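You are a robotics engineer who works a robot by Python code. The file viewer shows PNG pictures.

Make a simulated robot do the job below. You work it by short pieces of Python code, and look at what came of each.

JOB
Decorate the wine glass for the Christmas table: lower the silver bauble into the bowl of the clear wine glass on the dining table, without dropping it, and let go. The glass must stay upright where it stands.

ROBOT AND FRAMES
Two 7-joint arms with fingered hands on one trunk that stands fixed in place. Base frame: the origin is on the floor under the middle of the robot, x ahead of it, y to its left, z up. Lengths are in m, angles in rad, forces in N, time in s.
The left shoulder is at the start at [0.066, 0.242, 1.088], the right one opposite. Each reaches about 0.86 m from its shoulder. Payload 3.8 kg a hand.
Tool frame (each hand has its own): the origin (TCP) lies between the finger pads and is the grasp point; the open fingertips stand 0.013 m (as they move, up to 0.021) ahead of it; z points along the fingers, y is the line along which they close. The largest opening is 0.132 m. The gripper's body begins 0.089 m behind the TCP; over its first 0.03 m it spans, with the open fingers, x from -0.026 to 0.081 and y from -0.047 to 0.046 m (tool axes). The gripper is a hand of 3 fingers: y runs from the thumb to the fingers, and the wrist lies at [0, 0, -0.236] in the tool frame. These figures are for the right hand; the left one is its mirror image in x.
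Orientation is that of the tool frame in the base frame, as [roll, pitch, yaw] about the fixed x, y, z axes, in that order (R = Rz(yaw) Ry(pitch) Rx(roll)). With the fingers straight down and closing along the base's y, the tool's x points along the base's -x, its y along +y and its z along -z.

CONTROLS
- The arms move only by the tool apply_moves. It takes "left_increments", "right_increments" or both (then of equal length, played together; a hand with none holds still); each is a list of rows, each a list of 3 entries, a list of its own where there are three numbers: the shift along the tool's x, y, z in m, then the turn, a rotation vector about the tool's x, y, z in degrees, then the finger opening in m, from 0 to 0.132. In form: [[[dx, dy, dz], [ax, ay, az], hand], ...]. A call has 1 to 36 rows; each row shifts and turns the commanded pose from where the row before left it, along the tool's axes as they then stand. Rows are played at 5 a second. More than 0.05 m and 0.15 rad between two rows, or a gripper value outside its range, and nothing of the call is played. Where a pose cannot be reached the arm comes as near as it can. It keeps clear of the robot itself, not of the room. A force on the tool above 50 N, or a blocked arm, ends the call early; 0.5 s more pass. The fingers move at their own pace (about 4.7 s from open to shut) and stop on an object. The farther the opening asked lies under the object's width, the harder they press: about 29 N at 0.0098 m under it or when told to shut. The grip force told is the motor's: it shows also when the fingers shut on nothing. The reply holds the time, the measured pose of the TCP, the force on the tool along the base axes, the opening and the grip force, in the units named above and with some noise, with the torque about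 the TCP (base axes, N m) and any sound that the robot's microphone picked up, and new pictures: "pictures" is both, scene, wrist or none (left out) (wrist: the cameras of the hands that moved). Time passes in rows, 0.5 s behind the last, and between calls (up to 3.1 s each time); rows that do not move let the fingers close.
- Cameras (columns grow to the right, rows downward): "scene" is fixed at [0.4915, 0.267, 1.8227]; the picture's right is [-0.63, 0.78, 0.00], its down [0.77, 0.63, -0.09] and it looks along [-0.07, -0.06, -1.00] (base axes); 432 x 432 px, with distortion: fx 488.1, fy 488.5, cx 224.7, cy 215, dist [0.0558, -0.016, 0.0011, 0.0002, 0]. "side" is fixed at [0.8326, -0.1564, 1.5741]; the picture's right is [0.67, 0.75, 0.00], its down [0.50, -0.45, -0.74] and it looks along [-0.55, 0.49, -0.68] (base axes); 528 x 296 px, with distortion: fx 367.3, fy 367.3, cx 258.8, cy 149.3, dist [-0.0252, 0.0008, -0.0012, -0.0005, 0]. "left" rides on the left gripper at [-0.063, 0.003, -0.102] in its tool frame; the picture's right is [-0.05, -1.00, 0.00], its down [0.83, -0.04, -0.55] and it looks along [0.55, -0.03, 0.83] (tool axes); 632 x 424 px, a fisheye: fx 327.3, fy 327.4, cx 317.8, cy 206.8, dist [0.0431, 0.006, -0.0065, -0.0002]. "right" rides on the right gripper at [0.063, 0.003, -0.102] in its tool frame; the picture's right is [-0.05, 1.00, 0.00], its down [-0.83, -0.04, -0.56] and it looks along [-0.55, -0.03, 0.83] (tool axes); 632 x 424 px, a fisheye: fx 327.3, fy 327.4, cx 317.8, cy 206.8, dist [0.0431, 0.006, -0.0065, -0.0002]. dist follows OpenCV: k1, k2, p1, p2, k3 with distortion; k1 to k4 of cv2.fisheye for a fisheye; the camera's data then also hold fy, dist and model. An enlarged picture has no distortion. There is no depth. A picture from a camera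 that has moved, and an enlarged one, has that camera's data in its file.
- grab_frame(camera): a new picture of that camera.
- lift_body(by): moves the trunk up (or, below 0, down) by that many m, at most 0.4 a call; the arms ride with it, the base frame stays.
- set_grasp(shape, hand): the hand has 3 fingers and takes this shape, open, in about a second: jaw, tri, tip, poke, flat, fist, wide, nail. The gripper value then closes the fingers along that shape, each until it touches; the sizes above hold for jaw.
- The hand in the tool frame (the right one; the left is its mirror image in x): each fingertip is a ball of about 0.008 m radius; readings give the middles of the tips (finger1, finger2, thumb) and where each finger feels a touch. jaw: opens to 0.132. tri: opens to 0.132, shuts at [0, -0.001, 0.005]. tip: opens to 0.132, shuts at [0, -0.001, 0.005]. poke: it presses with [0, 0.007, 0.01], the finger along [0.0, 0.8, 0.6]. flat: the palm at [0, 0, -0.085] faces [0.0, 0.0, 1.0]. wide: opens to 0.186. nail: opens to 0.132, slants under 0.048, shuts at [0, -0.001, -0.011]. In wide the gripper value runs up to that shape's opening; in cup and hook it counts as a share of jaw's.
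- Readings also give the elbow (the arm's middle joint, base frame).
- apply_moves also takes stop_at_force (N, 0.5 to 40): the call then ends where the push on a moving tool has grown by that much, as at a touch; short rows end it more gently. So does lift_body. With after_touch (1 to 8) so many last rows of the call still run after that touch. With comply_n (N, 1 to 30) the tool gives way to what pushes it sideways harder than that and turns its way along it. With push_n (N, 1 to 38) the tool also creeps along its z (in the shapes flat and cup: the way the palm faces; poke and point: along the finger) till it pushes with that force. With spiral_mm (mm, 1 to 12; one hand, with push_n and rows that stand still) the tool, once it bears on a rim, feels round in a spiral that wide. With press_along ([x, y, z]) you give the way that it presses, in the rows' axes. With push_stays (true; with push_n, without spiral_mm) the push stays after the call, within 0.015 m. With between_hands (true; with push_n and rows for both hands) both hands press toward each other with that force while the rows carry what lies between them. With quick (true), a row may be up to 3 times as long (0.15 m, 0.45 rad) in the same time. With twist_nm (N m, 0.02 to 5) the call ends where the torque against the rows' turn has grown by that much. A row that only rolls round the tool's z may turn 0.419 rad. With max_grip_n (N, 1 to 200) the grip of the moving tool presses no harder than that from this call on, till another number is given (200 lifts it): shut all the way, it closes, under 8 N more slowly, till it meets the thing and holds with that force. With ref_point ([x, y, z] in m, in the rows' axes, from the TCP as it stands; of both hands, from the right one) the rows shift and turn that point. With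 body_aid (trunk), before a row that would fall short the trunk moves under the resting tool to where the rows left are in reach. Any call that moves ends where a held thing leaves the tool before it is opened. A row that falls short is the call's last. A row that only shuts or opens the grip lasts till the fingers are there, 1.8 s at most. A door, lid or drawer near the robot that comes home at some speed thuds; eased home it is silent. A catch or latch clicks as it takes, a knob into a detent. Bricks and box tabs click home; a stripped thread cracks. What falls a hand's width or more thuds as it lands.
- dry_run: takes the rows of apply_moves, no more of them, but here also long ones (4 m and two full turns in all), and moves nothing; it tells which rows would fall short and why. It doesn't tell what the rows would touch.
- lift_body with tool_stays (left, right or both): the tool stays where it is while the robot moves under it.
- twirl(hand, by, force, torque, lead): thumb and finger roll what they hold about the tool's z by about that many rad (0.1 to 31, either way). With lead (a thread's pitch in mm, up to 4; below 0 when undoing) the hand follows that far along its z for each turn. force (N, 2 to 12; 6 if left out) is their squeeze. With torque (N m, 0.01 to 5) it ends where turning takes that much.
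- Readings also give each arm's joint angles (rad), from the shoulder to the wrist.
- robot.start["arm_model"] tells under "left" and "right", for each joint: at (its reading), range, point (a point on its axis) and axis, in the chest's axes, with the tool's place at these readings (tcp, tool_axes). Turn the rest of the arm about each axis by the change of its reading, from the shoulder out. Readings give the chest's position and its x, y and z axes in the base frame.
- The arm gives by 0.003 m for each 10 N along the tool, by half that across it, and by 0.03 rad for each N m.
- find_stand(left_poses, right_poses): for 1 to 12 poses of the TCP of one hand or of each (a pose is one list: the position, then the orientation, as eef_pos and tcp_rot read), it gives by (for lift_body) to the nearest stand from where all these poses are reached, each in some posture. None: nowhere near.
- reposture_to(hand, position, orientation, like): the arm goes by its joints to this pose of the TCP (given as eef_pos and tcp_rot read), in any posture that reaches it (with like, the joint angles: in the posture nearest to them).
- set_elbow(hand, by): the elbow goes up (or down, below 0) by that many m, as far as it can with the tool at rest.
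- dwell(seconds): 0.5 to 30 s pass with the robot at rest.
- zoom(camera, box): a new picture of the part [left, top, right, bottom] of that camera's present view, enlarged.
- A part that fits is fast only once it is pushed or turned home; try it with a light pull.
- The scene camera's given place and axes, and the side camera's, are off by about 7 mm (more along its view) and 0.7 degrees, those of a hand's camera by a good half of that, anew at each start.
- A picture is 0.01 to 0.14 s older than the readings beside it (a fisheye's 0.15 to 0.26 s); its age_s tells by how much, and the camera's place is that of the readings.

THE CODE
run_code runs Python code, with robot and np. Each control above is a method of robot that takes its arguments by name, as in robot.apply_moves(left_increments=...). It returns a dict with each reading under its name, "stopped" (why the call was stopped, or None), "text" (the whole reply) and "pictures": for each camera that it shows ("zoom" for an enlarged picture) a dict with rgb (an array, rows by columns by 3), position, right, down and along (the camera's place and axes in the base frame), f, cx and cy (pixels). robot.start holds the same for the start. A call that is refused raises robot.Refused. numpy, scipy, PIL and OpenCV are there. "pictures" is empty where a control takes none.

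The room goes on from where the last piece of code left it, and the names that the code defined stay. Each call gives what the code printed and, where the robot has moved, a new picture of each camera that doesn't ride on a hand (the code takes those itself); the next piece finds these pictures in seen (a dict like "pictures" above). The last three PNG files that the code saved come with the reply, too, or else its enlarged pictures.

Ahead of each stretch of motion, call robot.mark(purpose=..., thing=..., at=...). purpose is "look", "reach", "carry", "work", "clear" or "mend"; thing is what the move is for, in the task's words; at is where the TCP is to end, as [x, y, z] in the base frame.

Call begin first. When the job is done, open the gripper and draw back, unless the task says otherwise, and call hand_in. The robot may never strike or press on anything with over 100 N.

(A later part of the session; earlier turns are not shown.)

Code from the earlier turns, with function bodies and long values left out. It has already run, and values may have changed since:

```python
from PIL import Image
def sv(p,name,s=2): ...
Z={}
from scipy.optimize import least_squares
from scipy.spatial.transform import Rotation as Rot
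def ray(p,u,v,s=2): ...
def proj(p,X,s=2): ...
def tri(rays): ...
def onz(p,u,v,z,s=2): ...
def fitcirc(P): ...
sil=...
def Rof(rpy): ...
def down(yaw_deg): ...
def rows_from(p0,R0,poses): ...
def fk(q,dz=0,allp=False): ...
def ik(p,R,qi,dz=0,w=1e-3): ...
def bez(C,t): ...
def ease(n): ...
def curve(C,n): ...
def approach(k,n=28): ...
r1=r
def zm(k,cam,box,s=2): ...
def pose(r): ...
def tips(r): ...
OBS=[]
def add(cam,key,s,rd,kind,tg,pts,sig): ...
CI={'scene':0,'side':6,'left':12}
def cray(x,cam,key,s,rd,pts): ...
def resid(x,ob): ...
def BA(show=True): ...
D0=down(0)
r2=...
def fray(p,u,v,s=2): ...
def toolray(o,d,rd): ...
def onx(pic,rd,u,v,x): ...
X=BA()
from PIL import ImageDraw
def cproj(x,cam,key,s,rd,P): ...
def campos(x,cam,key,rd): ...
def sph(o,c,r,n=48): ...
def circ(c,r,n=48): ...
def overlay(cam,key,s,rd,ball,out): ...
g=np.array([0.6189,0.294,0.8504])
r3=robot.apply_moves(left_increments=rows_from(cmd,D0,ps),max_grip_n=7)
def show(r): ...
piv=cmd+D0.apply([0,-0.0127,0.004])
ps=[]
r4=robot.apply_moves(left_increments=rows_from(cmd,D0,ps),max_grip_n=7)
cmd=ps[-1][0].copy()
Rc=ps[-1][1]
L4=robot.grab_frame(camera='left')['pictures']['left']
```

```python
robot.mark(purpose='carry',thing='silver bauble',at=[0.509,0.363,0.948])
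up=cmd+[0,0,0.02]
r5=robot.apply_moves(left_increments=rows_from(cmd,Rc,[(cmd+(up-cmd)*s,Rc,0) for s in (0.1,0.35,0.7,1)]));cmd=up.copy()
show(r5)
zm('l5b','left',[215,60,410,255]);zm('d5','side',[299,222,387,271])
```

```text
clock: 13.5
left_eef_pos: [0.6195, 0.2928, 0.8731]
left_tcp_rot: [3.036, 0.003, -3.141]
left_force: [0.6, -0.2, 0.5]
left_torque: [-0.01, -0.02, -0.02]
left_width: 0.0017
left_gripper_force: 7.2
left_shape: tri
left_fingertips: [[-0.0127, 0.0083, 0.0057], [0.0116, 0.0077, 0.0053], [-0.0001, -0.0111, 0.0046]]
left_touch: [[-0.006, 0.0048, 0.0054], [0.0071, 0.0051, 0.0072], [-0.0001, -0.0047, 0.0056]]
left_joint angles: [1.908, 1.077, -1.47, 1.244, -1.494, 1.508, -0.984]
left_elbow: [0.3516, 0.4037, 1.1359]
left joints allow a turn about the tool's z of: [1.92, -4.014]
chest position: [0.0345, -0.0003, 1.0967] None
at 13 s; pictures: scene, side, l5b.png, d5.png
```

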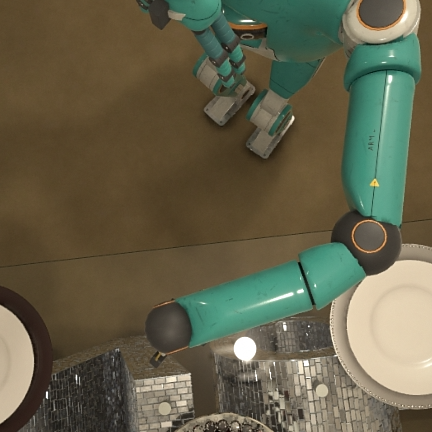

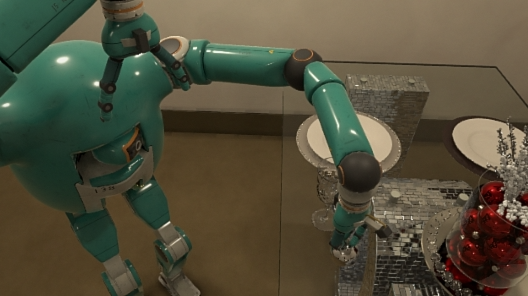

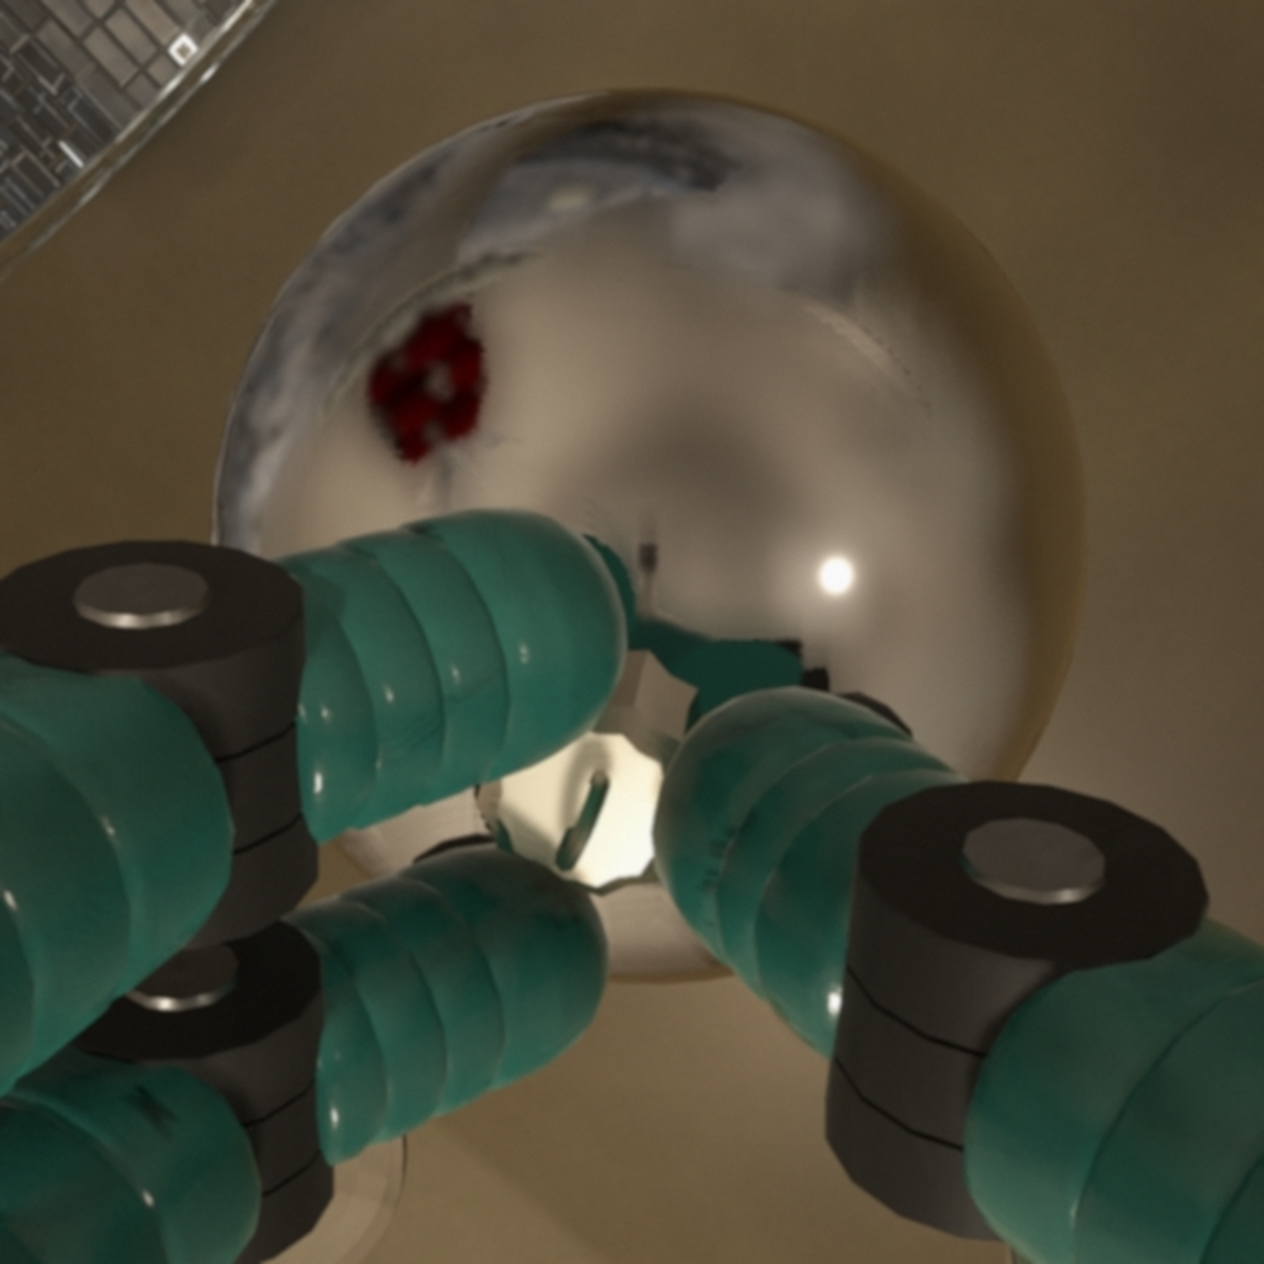

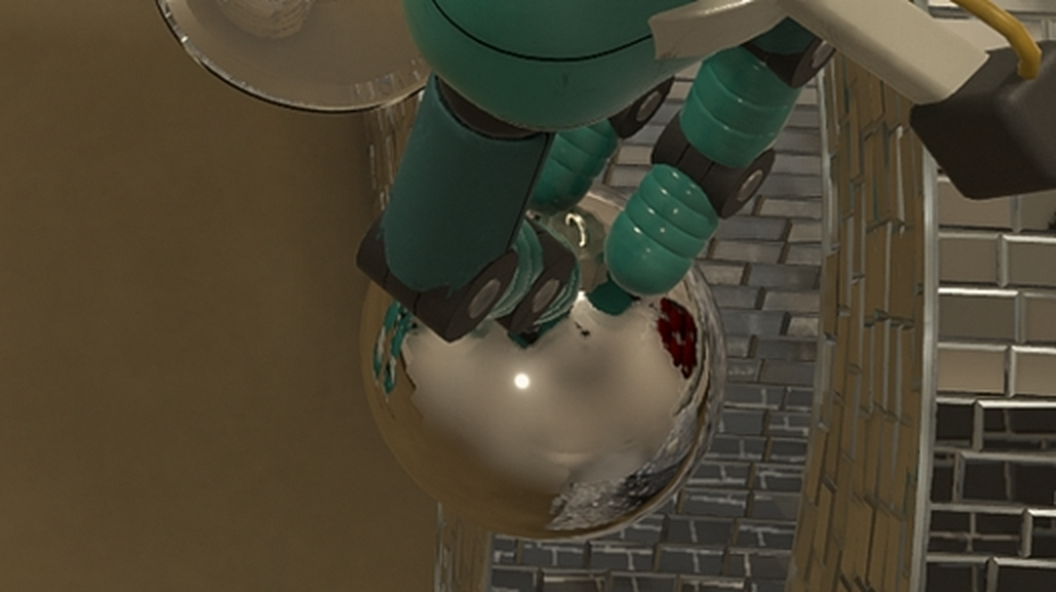

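```python
add('left','l5b',2,r5,'held',0,[(650,87),(500,118),(365,193),(262,325),(214,520),(800,115),(930,195),(1040,345),(1088,545),(1065,690),(1030,768),(660,983),(720,978),(350,868)],.0003)
add('side','d5',2,r5,'held',0,[(362,345),(724,360),(555,541),(680,478),(420,485)],.0005)
add('side','d5',2,r5,'tip',0,[(605,250),(612,277),(630,292),(650,296),(674,287),(689,270)],.0008)
X=BA(False)
for ob in OBS[-3:]: print(ob[1],(resid(X,ob)*1000).round(1))
L5=robot.grab_frame(camera='left')['pictures']['left']
def zonx(k,rd,u,v,x,s=2):
    o,d=toolray(*ray(Z[k],u,v,s),rd);return o+d*(x-o[0])/d[0]
print('f1 dip',zonx('l5b',r5,142,592,-0.0205),'edge',zonx('l5b',r5,303,600,-0.020),'f2 dip',zonx('l5b',r5,178,975,0.0035))
print('th dip',zonx('l5b',r5,1034,857,-0.0095),'edge',zonx('l5b',r5,1205,885,-0.009),zonx('l5b',r5,859,850,-0.009))
print('pip',onx(L4,r4,295,396,-0.0215),onx(L4,r4,944,490,-0.011))
def held(rd):
    p,R=pose(rd);return p+R.apply(X[31:34].copy())
print(held(r5),held(r4))
overlay('left','l5b',2,r5,held(r5),'o1.png');overlay('side','d5',2,r5,held(r5),'o2.png')
# bowl profile again, corrected cameras
o,Dd=cray(X,'side','dr',2,None,[(u,v) for k,u,v in sil if k=='dr'])
o2,D2=cray(X,'left','l1g',2,r1,[(440,600),(480,555),(520,515),(560,478),(600,440),(650,405),(700,382),(1022,870),(1030,790),(1038,700),(1038,620),(1025,550),(995,485),(950,435)])
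for dep in np.arange(0.02,0.105,0.005):
    z=X[25]-dep
    a=np.linalg.norm((o+Dd*((z-o[2])/Dd[:,2])[:,None])[:,:2]-X[23:25],axis=1);b=np.linalg.norm((o2+D2*((z-o2[2])/D2[:,2])[:,None])[:,:2]-X[23:25],axis=1)
    print(round(dep,3),np.array([a[:7].min(),a[7:].min(),b[:7].min(),b[7:].min()]))
```

```text
cams [[ 0.0069  0.0048 -0.0095 -0.0041  0.0023 -0.0039]
 [ 0.0008  0.0037 -0.0068 -0.0031 -0.0024  0.009 ]
 [ 0.0026 -0.0046  0.0015  0.0045  0.0091 -0.0009]]
ball [0.6191 0.2972 0.805  0.0342 0.0416] [0.0003 0.0003 0.0006 0.0001 0.0004]
glass [0.5094 0.3651 0.9627 0.041  0.772  0.0363] [0.0005 0.0005 0.0007 0.0002 0.0011 0.0002]
tipr [0.0078 0.0085] held [-0.     -0.0026  0.0483] [0.0003 0.0003 0.0006]
l5b [ 0.2 -0.2  0.1 -0.  -0.3  0.1 -0.  -0.3  0.   0.2  0.2 -0.3 -0.3  0.1]
d5 [-0.5 -0.2 -0.6 -1.3 -0.6]
d5 [ 0.8  0.9  0.4 -0.3 -1.1 -1. ]
f1 dip [-0.0205  0.0233 -0.0082] edge [-0.02    0.0155 -0.0071] f2 dip [ 0.0035  0.0239 -0.007 ]
th dip [-0.0095 -0.0225 -0.0115] edge [-0.009  -0.0313 -0.0127] [-0.009  -0.0135 -0.0107]
pip [-0.0215  0.0346 -0.0457] [-0.011  -0.0411 -0.045 ]
[0.6197 0.2953 0.8248] [0.621  0.2955 0.8024]
0.02 [0.0398 0.0393 0.0383 0.0392]
0.025 [0.039  0.0392 0.0378 0.0388]
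0.03 [0.0387 0.0393 0.0377 0.0387]
0.035 [0.039  0.0383 0.0376 0.0382]
0.04 [0.039  0.0379 0.0374 0.0376]
0.045 [0.0378 0.0381 0.0372 0.0373]
0.05 [0.0371 0.0382 0.0367 0.0373]
0.055 [0.0371 0.0371 0.0365 0.0368]
0.06 [0.0376 0.0366 0.036  0.0361]
0.065 [0.0363 0.0366 0.0356 0.0356]
0.07 [0.0356 0.0354 0.0354 0.0354]
0.075 [0.0354 0.0346 0.0349 0.0344]
0.08 [0.0352 0.0345 0.0342 0.0336]
0.085 [0.0334 0.0332 0.0332 0.0325]
0.09 [0.0292 0.0307 0.032  0.0312]
0.095 [0.025  0.0283 0.0309 0.029 ]
0.1 [0.0209 0.0263 0.03   0.0269]
at 13 s; pictures: o1.png, o2.png
```

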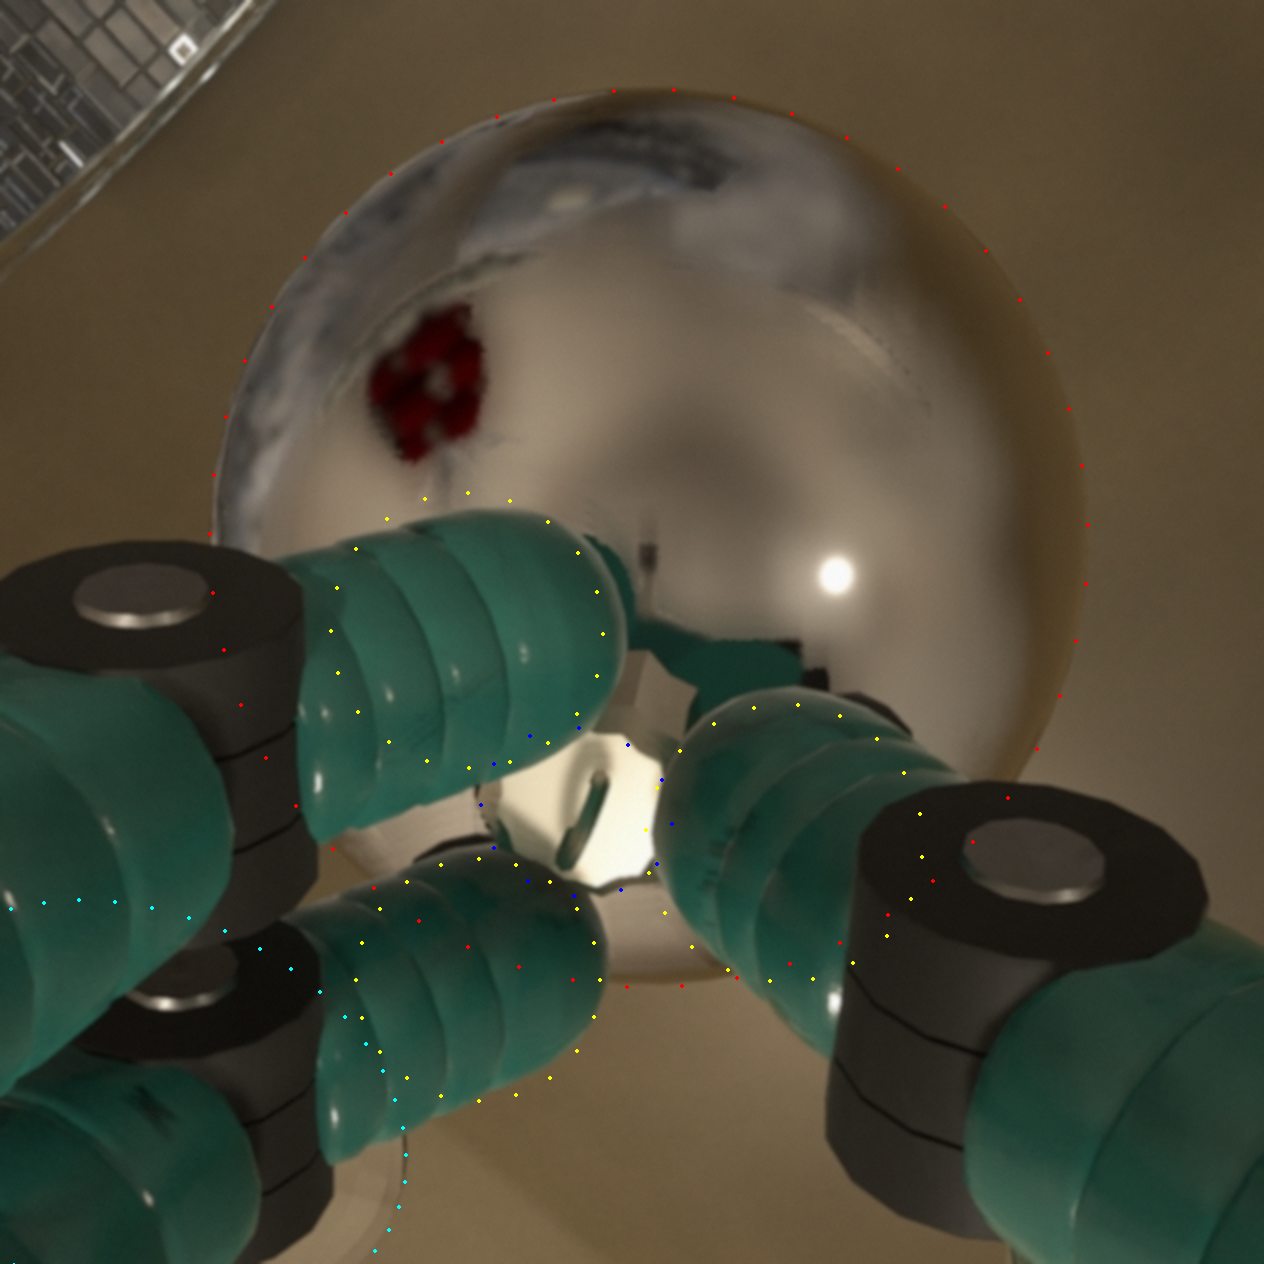

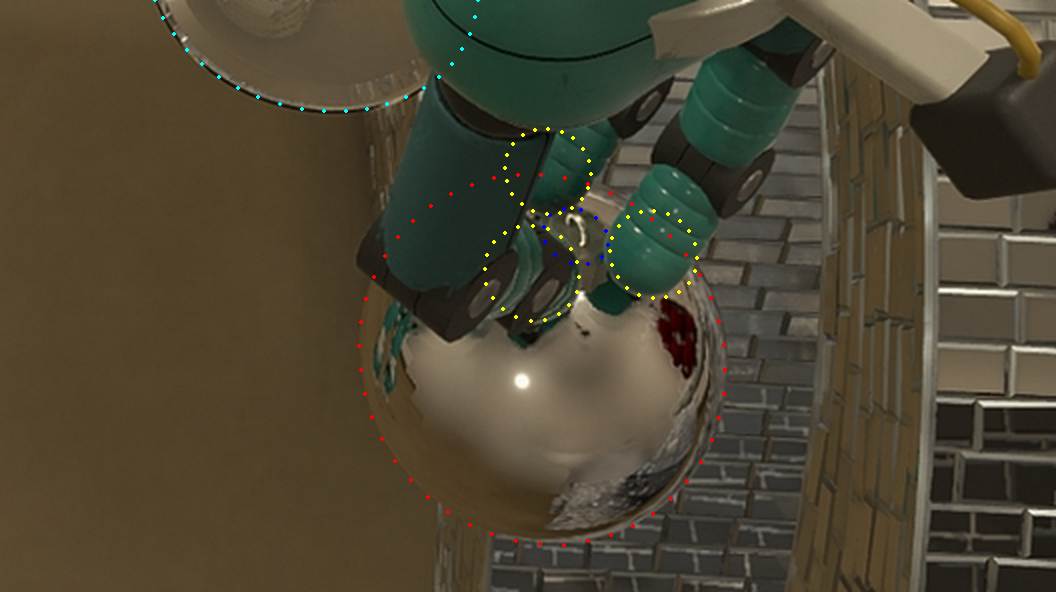

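```python
H=np.array([0,-0.0026,0.0478]);Gc=X[23:26].copy()
b0=cmd+Rc.apply(H)
C=[list(b0)+[6],[0.622,0.294,1.0,6],[0.60,0.308,1.075,3],[Gc[0],Gc[1],1.06,2.5],[Gc[0],Gc[1],1.03,2.5],[Gc[0],Gc[1],0.982,2.5]]
Q=curve(C,24)
ps=[]
for x in Q:
    R=Rot.from_euler('x',x[3],degrees=True)*D0;ps.append((x[:3]-R.apply(H),R,0))
rad=np.linalg.norm(Q[:,:2]-Gc[:2],axis=1);cl=np.hypot(rad-0.04,np.maximum(Q[:,2]-Gc[2],0))-0.0352
print(cl, Q[:,2].max())
rows=rows_from(cmd,Rc,ps)
d=robot.dry_run(left_increments=rows);print(d['text'])
if d['text'].startswith('every row') and cl[:-3].min()>0.015:
    r6=robot.apply_moves(left_increments=rows);cmd=ps[-1][0].copy();Rc=ps[-1][1]
    show(r6);print(cmd,held(r6))
    zm('l6b','left',[205,30,430,255]);zm('d6','side',[287,145,387,201])
    overlay('left','l6b',2,r6,held(r6),'o1.png');overlay('side','d6',2,r6,held(r6),'o2.png')
```

```text
[0.0546 0.0547 0.0548 0.0548 0.0547 0.0543 0.0535 0.0519 0.0495 0.0458
 0.041  0.0389 0.0398 0.0422 0.0445 0.0453 0.0437 0.0391 0.0318 0.0239
 0.0172 0.0125 0.01   0.0092] 1.0429370555966857
every row is in reach
left fingertips at the last pose, as now bent (base frame): [[0.521, 0.374, 1.025], [0.497, 0.374, 1.025], [0.509, 0.355, 1.026]]
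clock: 18.5
left_eef_pos: [0.51, 0.3659, 1.0295]
left_tcp_rot: [3.097, 0.002, 3.141]
left_force: [-0.1, -0.4, 0.2]
left_torque: [0.02, 0.01, -0.01]
left_width: 0.0017
left_gripper_force: 7.2
left_shape: tri
left_fingertips: [[-0.0127, 0.0083, 0.0057], [0.0116, 0.0077, 0.0053], [-0.0001, -0.0111, 0.0046]]
left_touch: [[-0.0058, 0.005, 0.0054], [0.0075, 0.0055, 0.0074], [-0.0003, -0.0051, 0.0058]]
left_joint angles: [2.122, 1.527, -1.395, 1.616, -1.302, 1.758, -0.997]
left_elbow: [0.2494, 0.4939, 1.2081]
left joints allow a turn about the tool's z of: [1.92, -4.014]
chest position: [0.0344, -0.0003, 1.0971] None
[0.5094 0.3656 1.0299] [0.5101 0.3654 0.9812]
at 19 s; pictures: scene, side, d6.png, o1.png, o2.png
```

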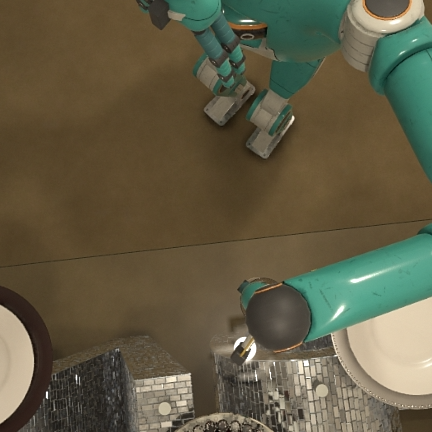

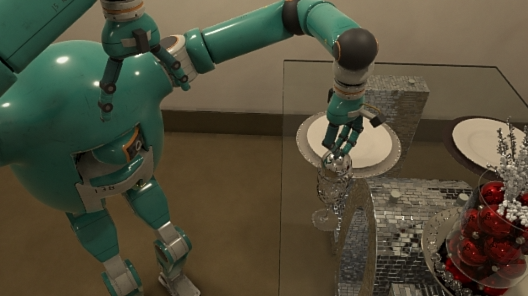

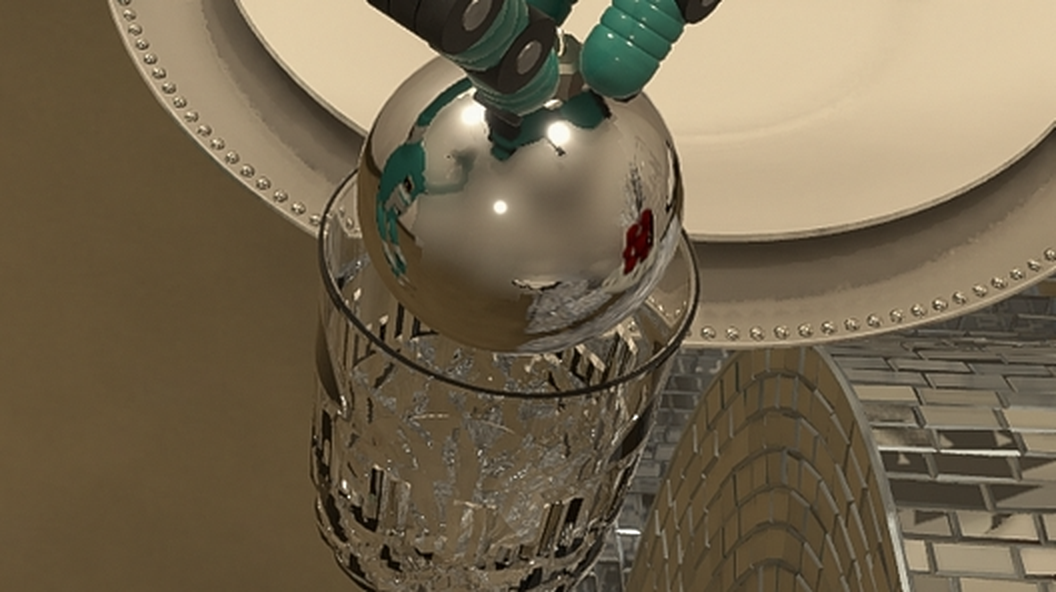

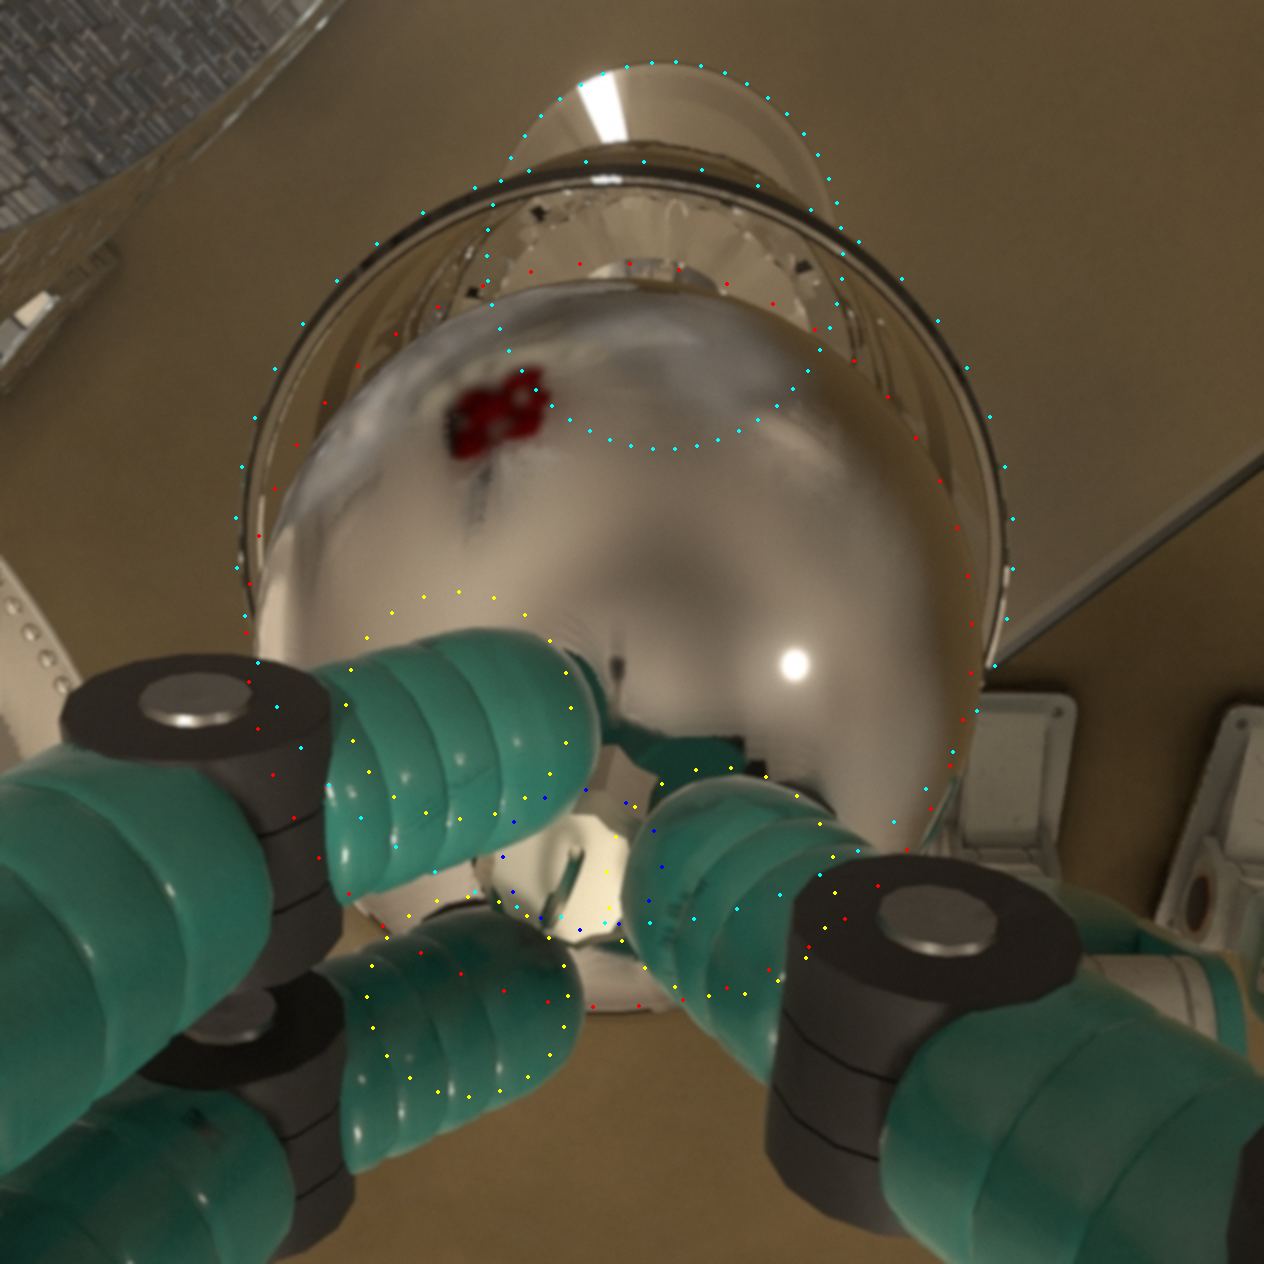

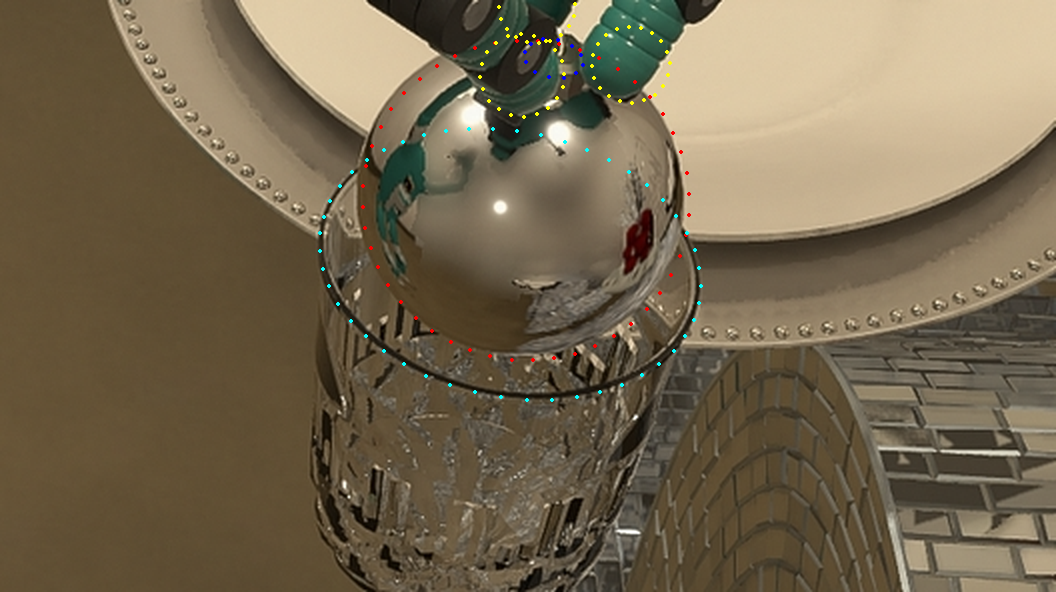

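```python
from scipy.ndimage import map_coordinates, gaussian_filter
def unroll(cam,key,rd,P,out,half=30,s=2):
    uv=cproj(X,cam,key,s,rd,P);c=uv.mean(0);n=(uv-c);n/=np.linalg.norm(n,axis=1)[:,None]
    im=np.array(Image.open(key+'.png').convert('RGB')).astype(float)
    t=np.arange(-half,half+.01,0.25)
    pts=uv[None]+t[:,None,None]*n[None]
    S=np.stack([map_coordinates(im[...,k],[pts[...,1],pts[...,0]],order=1) for k in range(3)],-1)
    return uv,n,t,S
def fitrel(views):
    # views: (cam,key,rd,ballpts,rimpts); each view gets its own small pointing error
    def f(q):
        res=[]
        for i,(cam,key,rd,bp,rp) in enumerate(views):
            T=Rot.from_rotvec(q[4+3*i:7+3*i]);sig=.0002 if cam=='left' else .0003
            o,D=cray(X,cam,key,2,rd,bp);D=T.apply(D)
            res.append((np.linalg.norm(np.cross(D,q[:3]-o),axis=1)-X[21])/sig)
            o,D=cray(X,cam,key,2,rd,rp);D=T.apply(D)
            P=o+D*((q[3]-o[2])/D[:,2])[:,None];res.append((np.linalg.norm(P[:,:2]-X[23:25],axis=1)-X[26])/sig)
        return np.concatenate(res+[q[4:]/0.003])
    r=least_squares(f,np.r_[held(views[0][2]),X[25],np.zeros(3*len(views))],x_scale=.001,loss='soft_l1')
    print('ball',r.x[:3],'off',r.x[:2]-X[23:25],'above rim',r.x[2]-r.x[3],'rim z',r.x[3],r.x[4:]);print(r.fun.round(1))
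    return r.x
v1=('left','l6b',r6,[(620,279),(500,297),(400,352),(320,437),(272,540),(257,640),(740,298),(850,368),(930,470),(975,590),(983,670),(960,775),(922,848),(620,1013),(365,918)],[(620,163),(480,189),(360,264),(280,372),(243,500),(245,590),(760,189),(880,262),(960,370),(1005,500),(1003,610)])
v2=('side','d6',r6,[(357,190),(378,115),(440,56),(660,113),(684,200),(660,278),(600,337),(520,353),(440,332),(380,272)],[(318,240),(340,183),(335,305),(400,364),(480,392),(550,399),(630,379),(685,335),(700,280),(690,238)])
q6=fitrel([v1,v2]);fitrel([v1])
for (cam,key,rd,bp,rp),out in ((v1,'o1.png'),(v2,'o2.png')):
    im=Image.open(key+'.png').convert('RGB');dr=ImageDraw.Draw(im)
    for P,c in((bp,'red'),(rp,'cyan')):
        for u,v in P: dr.ellipse([u-1.5,v-1.5,u+1.5,v+1.5],fill=c)
    im.save(out)
zm('l6c','left',[215,60,410,255])
for k in('l4b','l5b','l6c','l6b'):print(k,Z[k]['f'],Z[k]['cx'],Z[k]['cy'],Z[k]['age_s'])
```

```text
ball [0.5094 0.3645 0.9809] off [-0.     -0.0006] above rim 0.020559666320697723 rim z 0.9603409866483066 [-0.0004 -0.003   0.0001 -0.0019 -0.0006 -0.0009]
[-0.5  0.3  0.   0.2  0.  -0.1  0.7 -1.1 -1.8  0.1  1.9  1.1  0.  -2.
  2.4  0.4  0.1 -0.2 -0.6 -0.4 -0.2  0.5  0.5 -1.7 -0.4 -0.3  0.4  0.1
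 -1.  -0.5  0.1 -0.1  1.7 -0.5 -0.1 -0.6  0.4  0.5  2.1  1.4 -1.2 -0.1
 -0.8  0.6  0.7  1.3 -0.1 -1.   0.  -0.6 -0.2 -0.3]
ball [0.5094 0.3645 0.9811] off [-0.     -0.0006] above rim 0.021217576129647364 rim z 0.959919382531835 [-0.0005 -0.003   0.0001]
[-0.3  0.4  0.1  0.1 -0.2 -0.4  0.8 -1.  -1.7  0.   1.8  0.9 -0.3 -2.6
  1.8  0.1 -0.  -0.2 -0.5 -0.   0.3  0.3  0.4 -1.6 -0.1  0.2 -0.2 -1.
  0. ]
l4b 970.9 333.8 480.4 0.188
l5b 970.9 333.8 480.4 0.177
l6c 970.9 333.8 480.4 0.184
l6b 808.8 316.8 501.9 0.184
at 19 s; pictures: o1.png, o2.png, l6c.png
```

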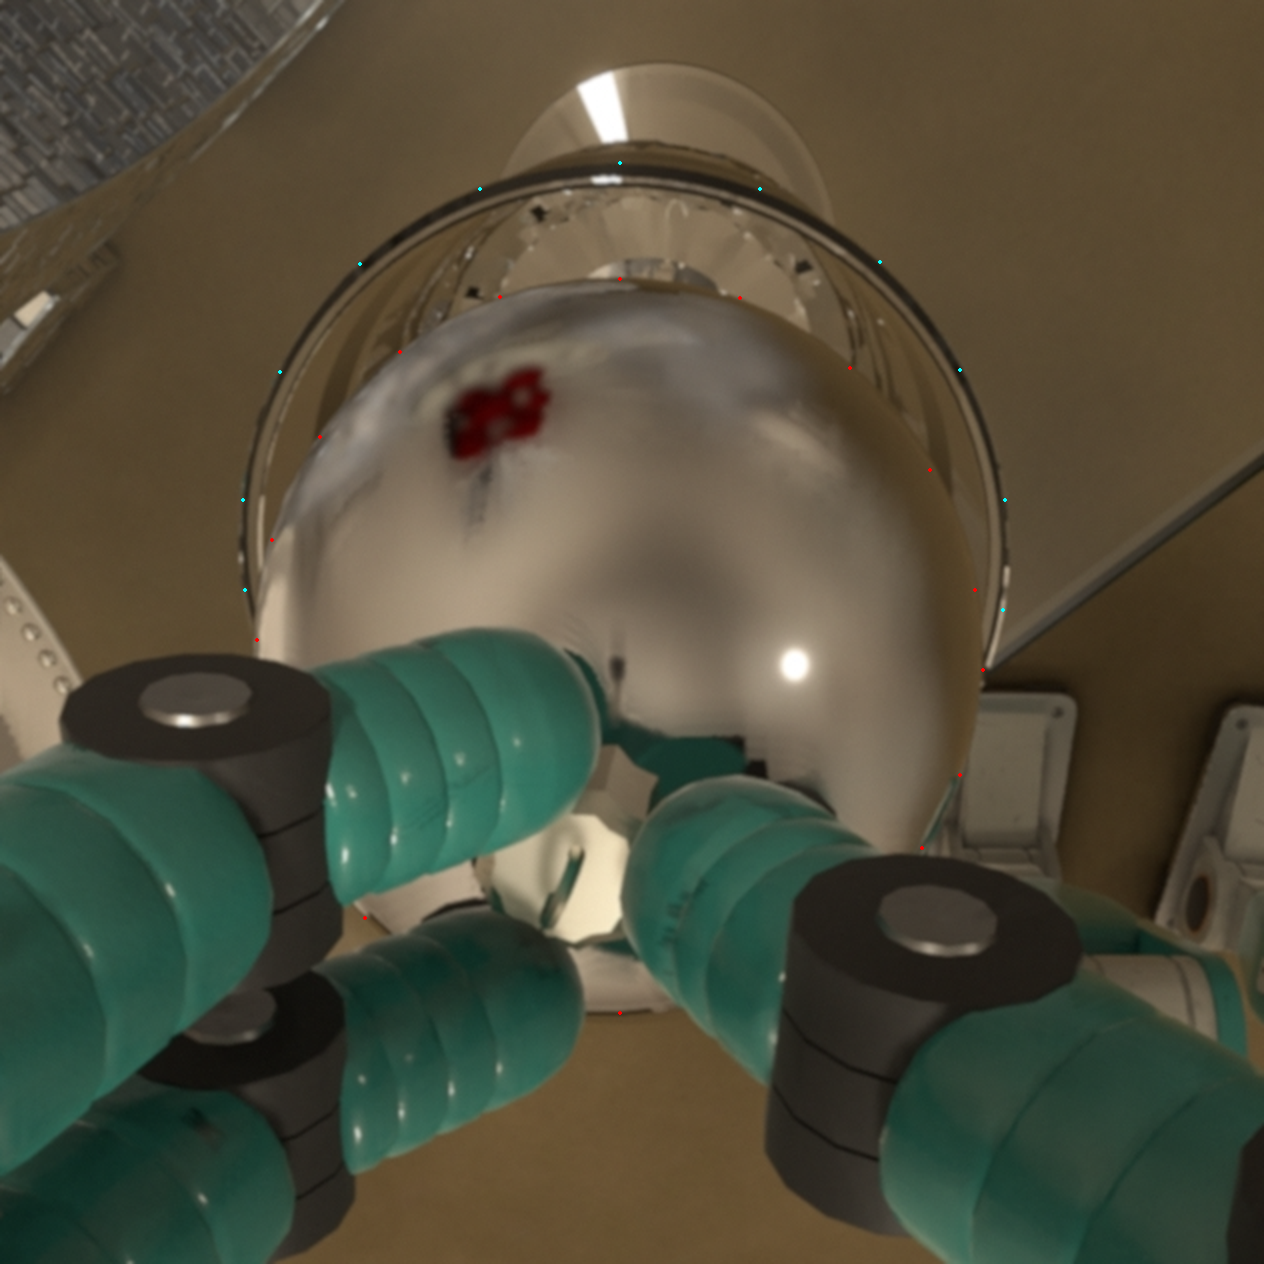

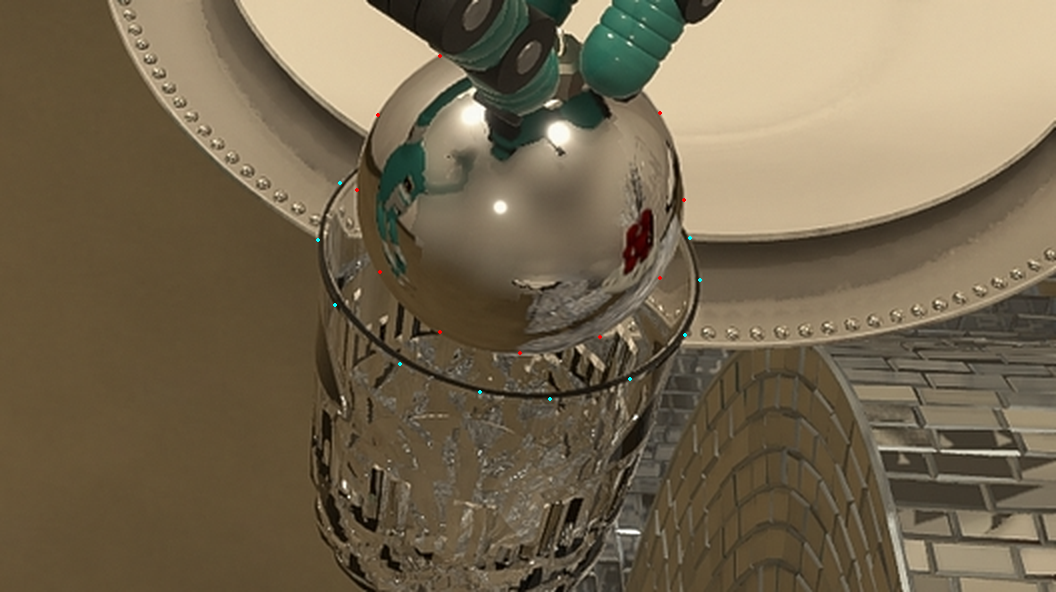

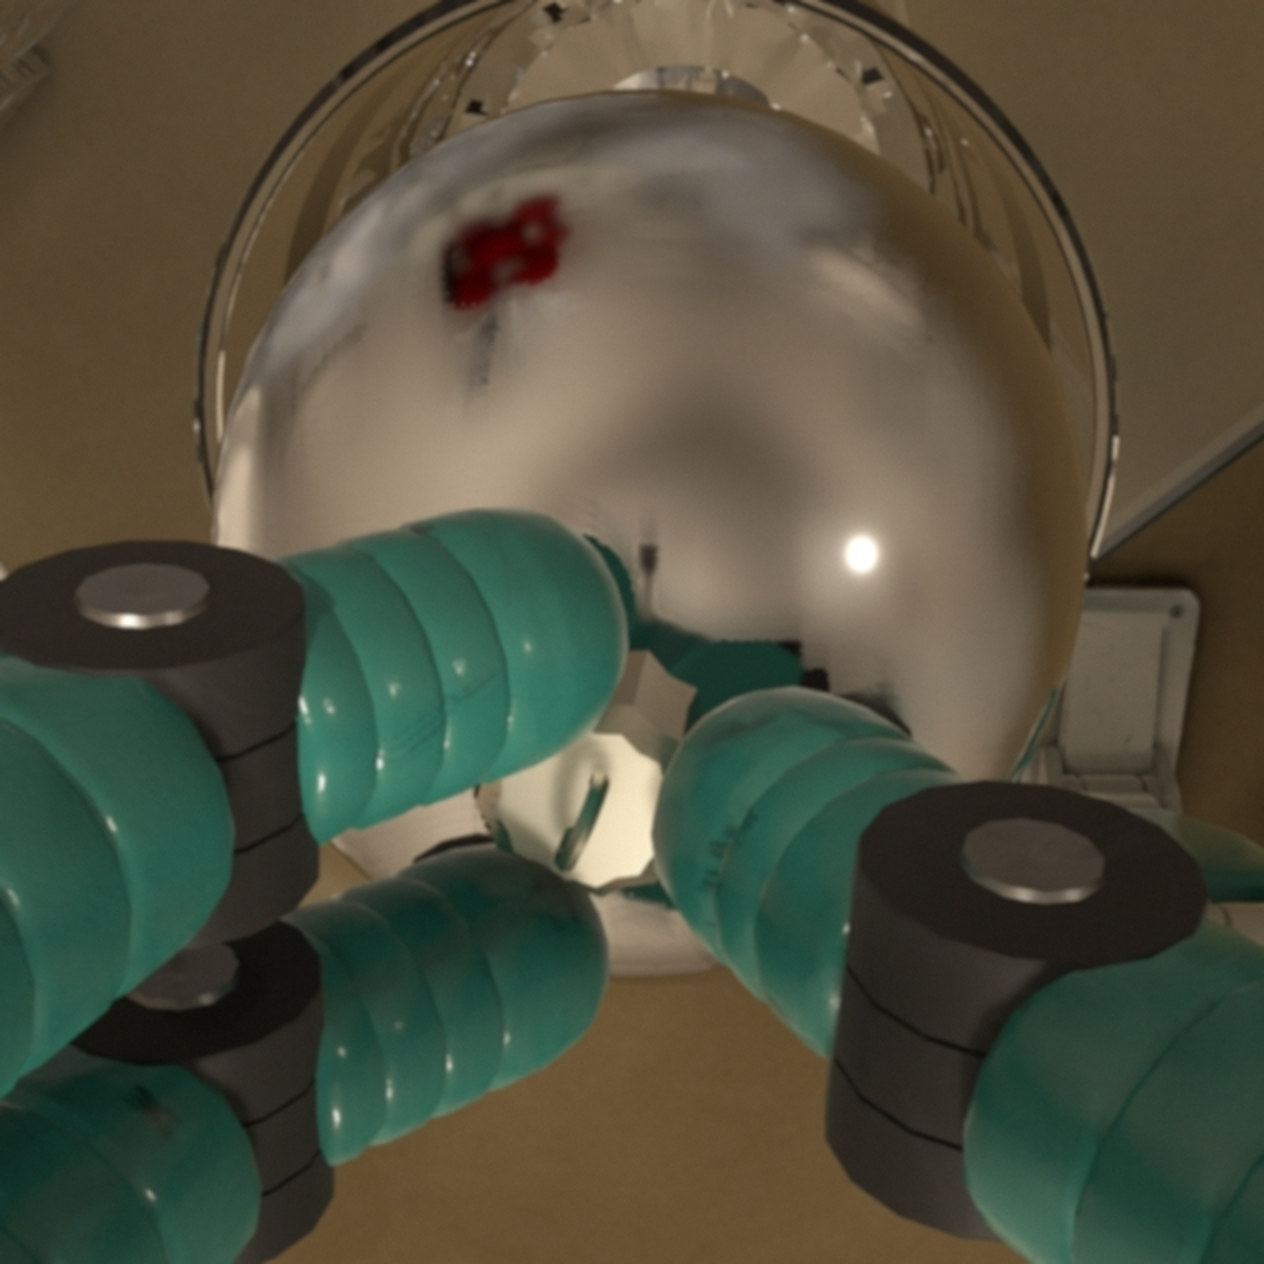

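```python
steps=[2,4,5,5,5,5,5,4,4,3.5,3,3,2.5,2,2,2,2,1.5,1.5,1.5,1,1]
zs=np.cumsum(steps)/1000;print(zs[-1])
ps=[(cmd+[0,0.0006*min(1,z/0.015),-z],Rc,0) for z in zs]
robot.mark(purpose='carry',thing='silver bauble',at=[0.5094,0.366,0.949])
r7=robot.apply_moves(left_increments=rows_from(cmd,Rc,ps),stop_at_force=1.5)
cmd=ps[-1][0].copy() if not r7['stopped'] else pose(r7)[0]
show(r7);print(cmd,held(r7))
zm('l7b','left',[170,50,460,340]);zm('d7','side',[291,155,379,204]);zm('d7f','side',[285,190,373,239])
```

```text
0.0655
clock: 21.4
left_eef_pos: [0.5085, 0.3654, 0.9875]
left_tcp_rot: [3.097, 0.002, 3.141]
left_force: [0.7, 0.6, 0.7]
left_torque: [0.02, 0.0, -0.05]
left_width: 0.0019
left_gripper_force: 7.0
left_shape: tri
left_fingertips: [[-0.0127, 0.0083, 0.0057], [0.0116, 0.0077, 0.0053], [-0.0001, -0.0111, 0.0046]]
left_touch: [[-0.0065, 0.005, 0.0064], [0.007, 0.0052, 0.0082], [0.0004, -0.0054, 0.0055]]
left_joint angles: [2.039, 1.541, -1.407, 1.674, -1.332, 1.662, -0.983]
left_elbow: [0.248, 0.4986, 1.1977]
left joints allow a turn about the tool's z of: [1.92, -4.014]
chest position: [0.0342, -0.0004, 1.097]
stopped in row 12 (left hand): the force on the tool changed by as much as was asked; the commanded pose now lies on the row's line, as far along as the tool got stopped in row 12 (left hand): the force on the tool changed by as much as was asked; the commanded pose now lies on the row's line, as far along as the tool got
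[0.5085 0.3654 0.9875] [0.5086 0.3649 0.9392]
at 21 s; pictures: scene, side, l7b.png, d7.png, d7f.png
```

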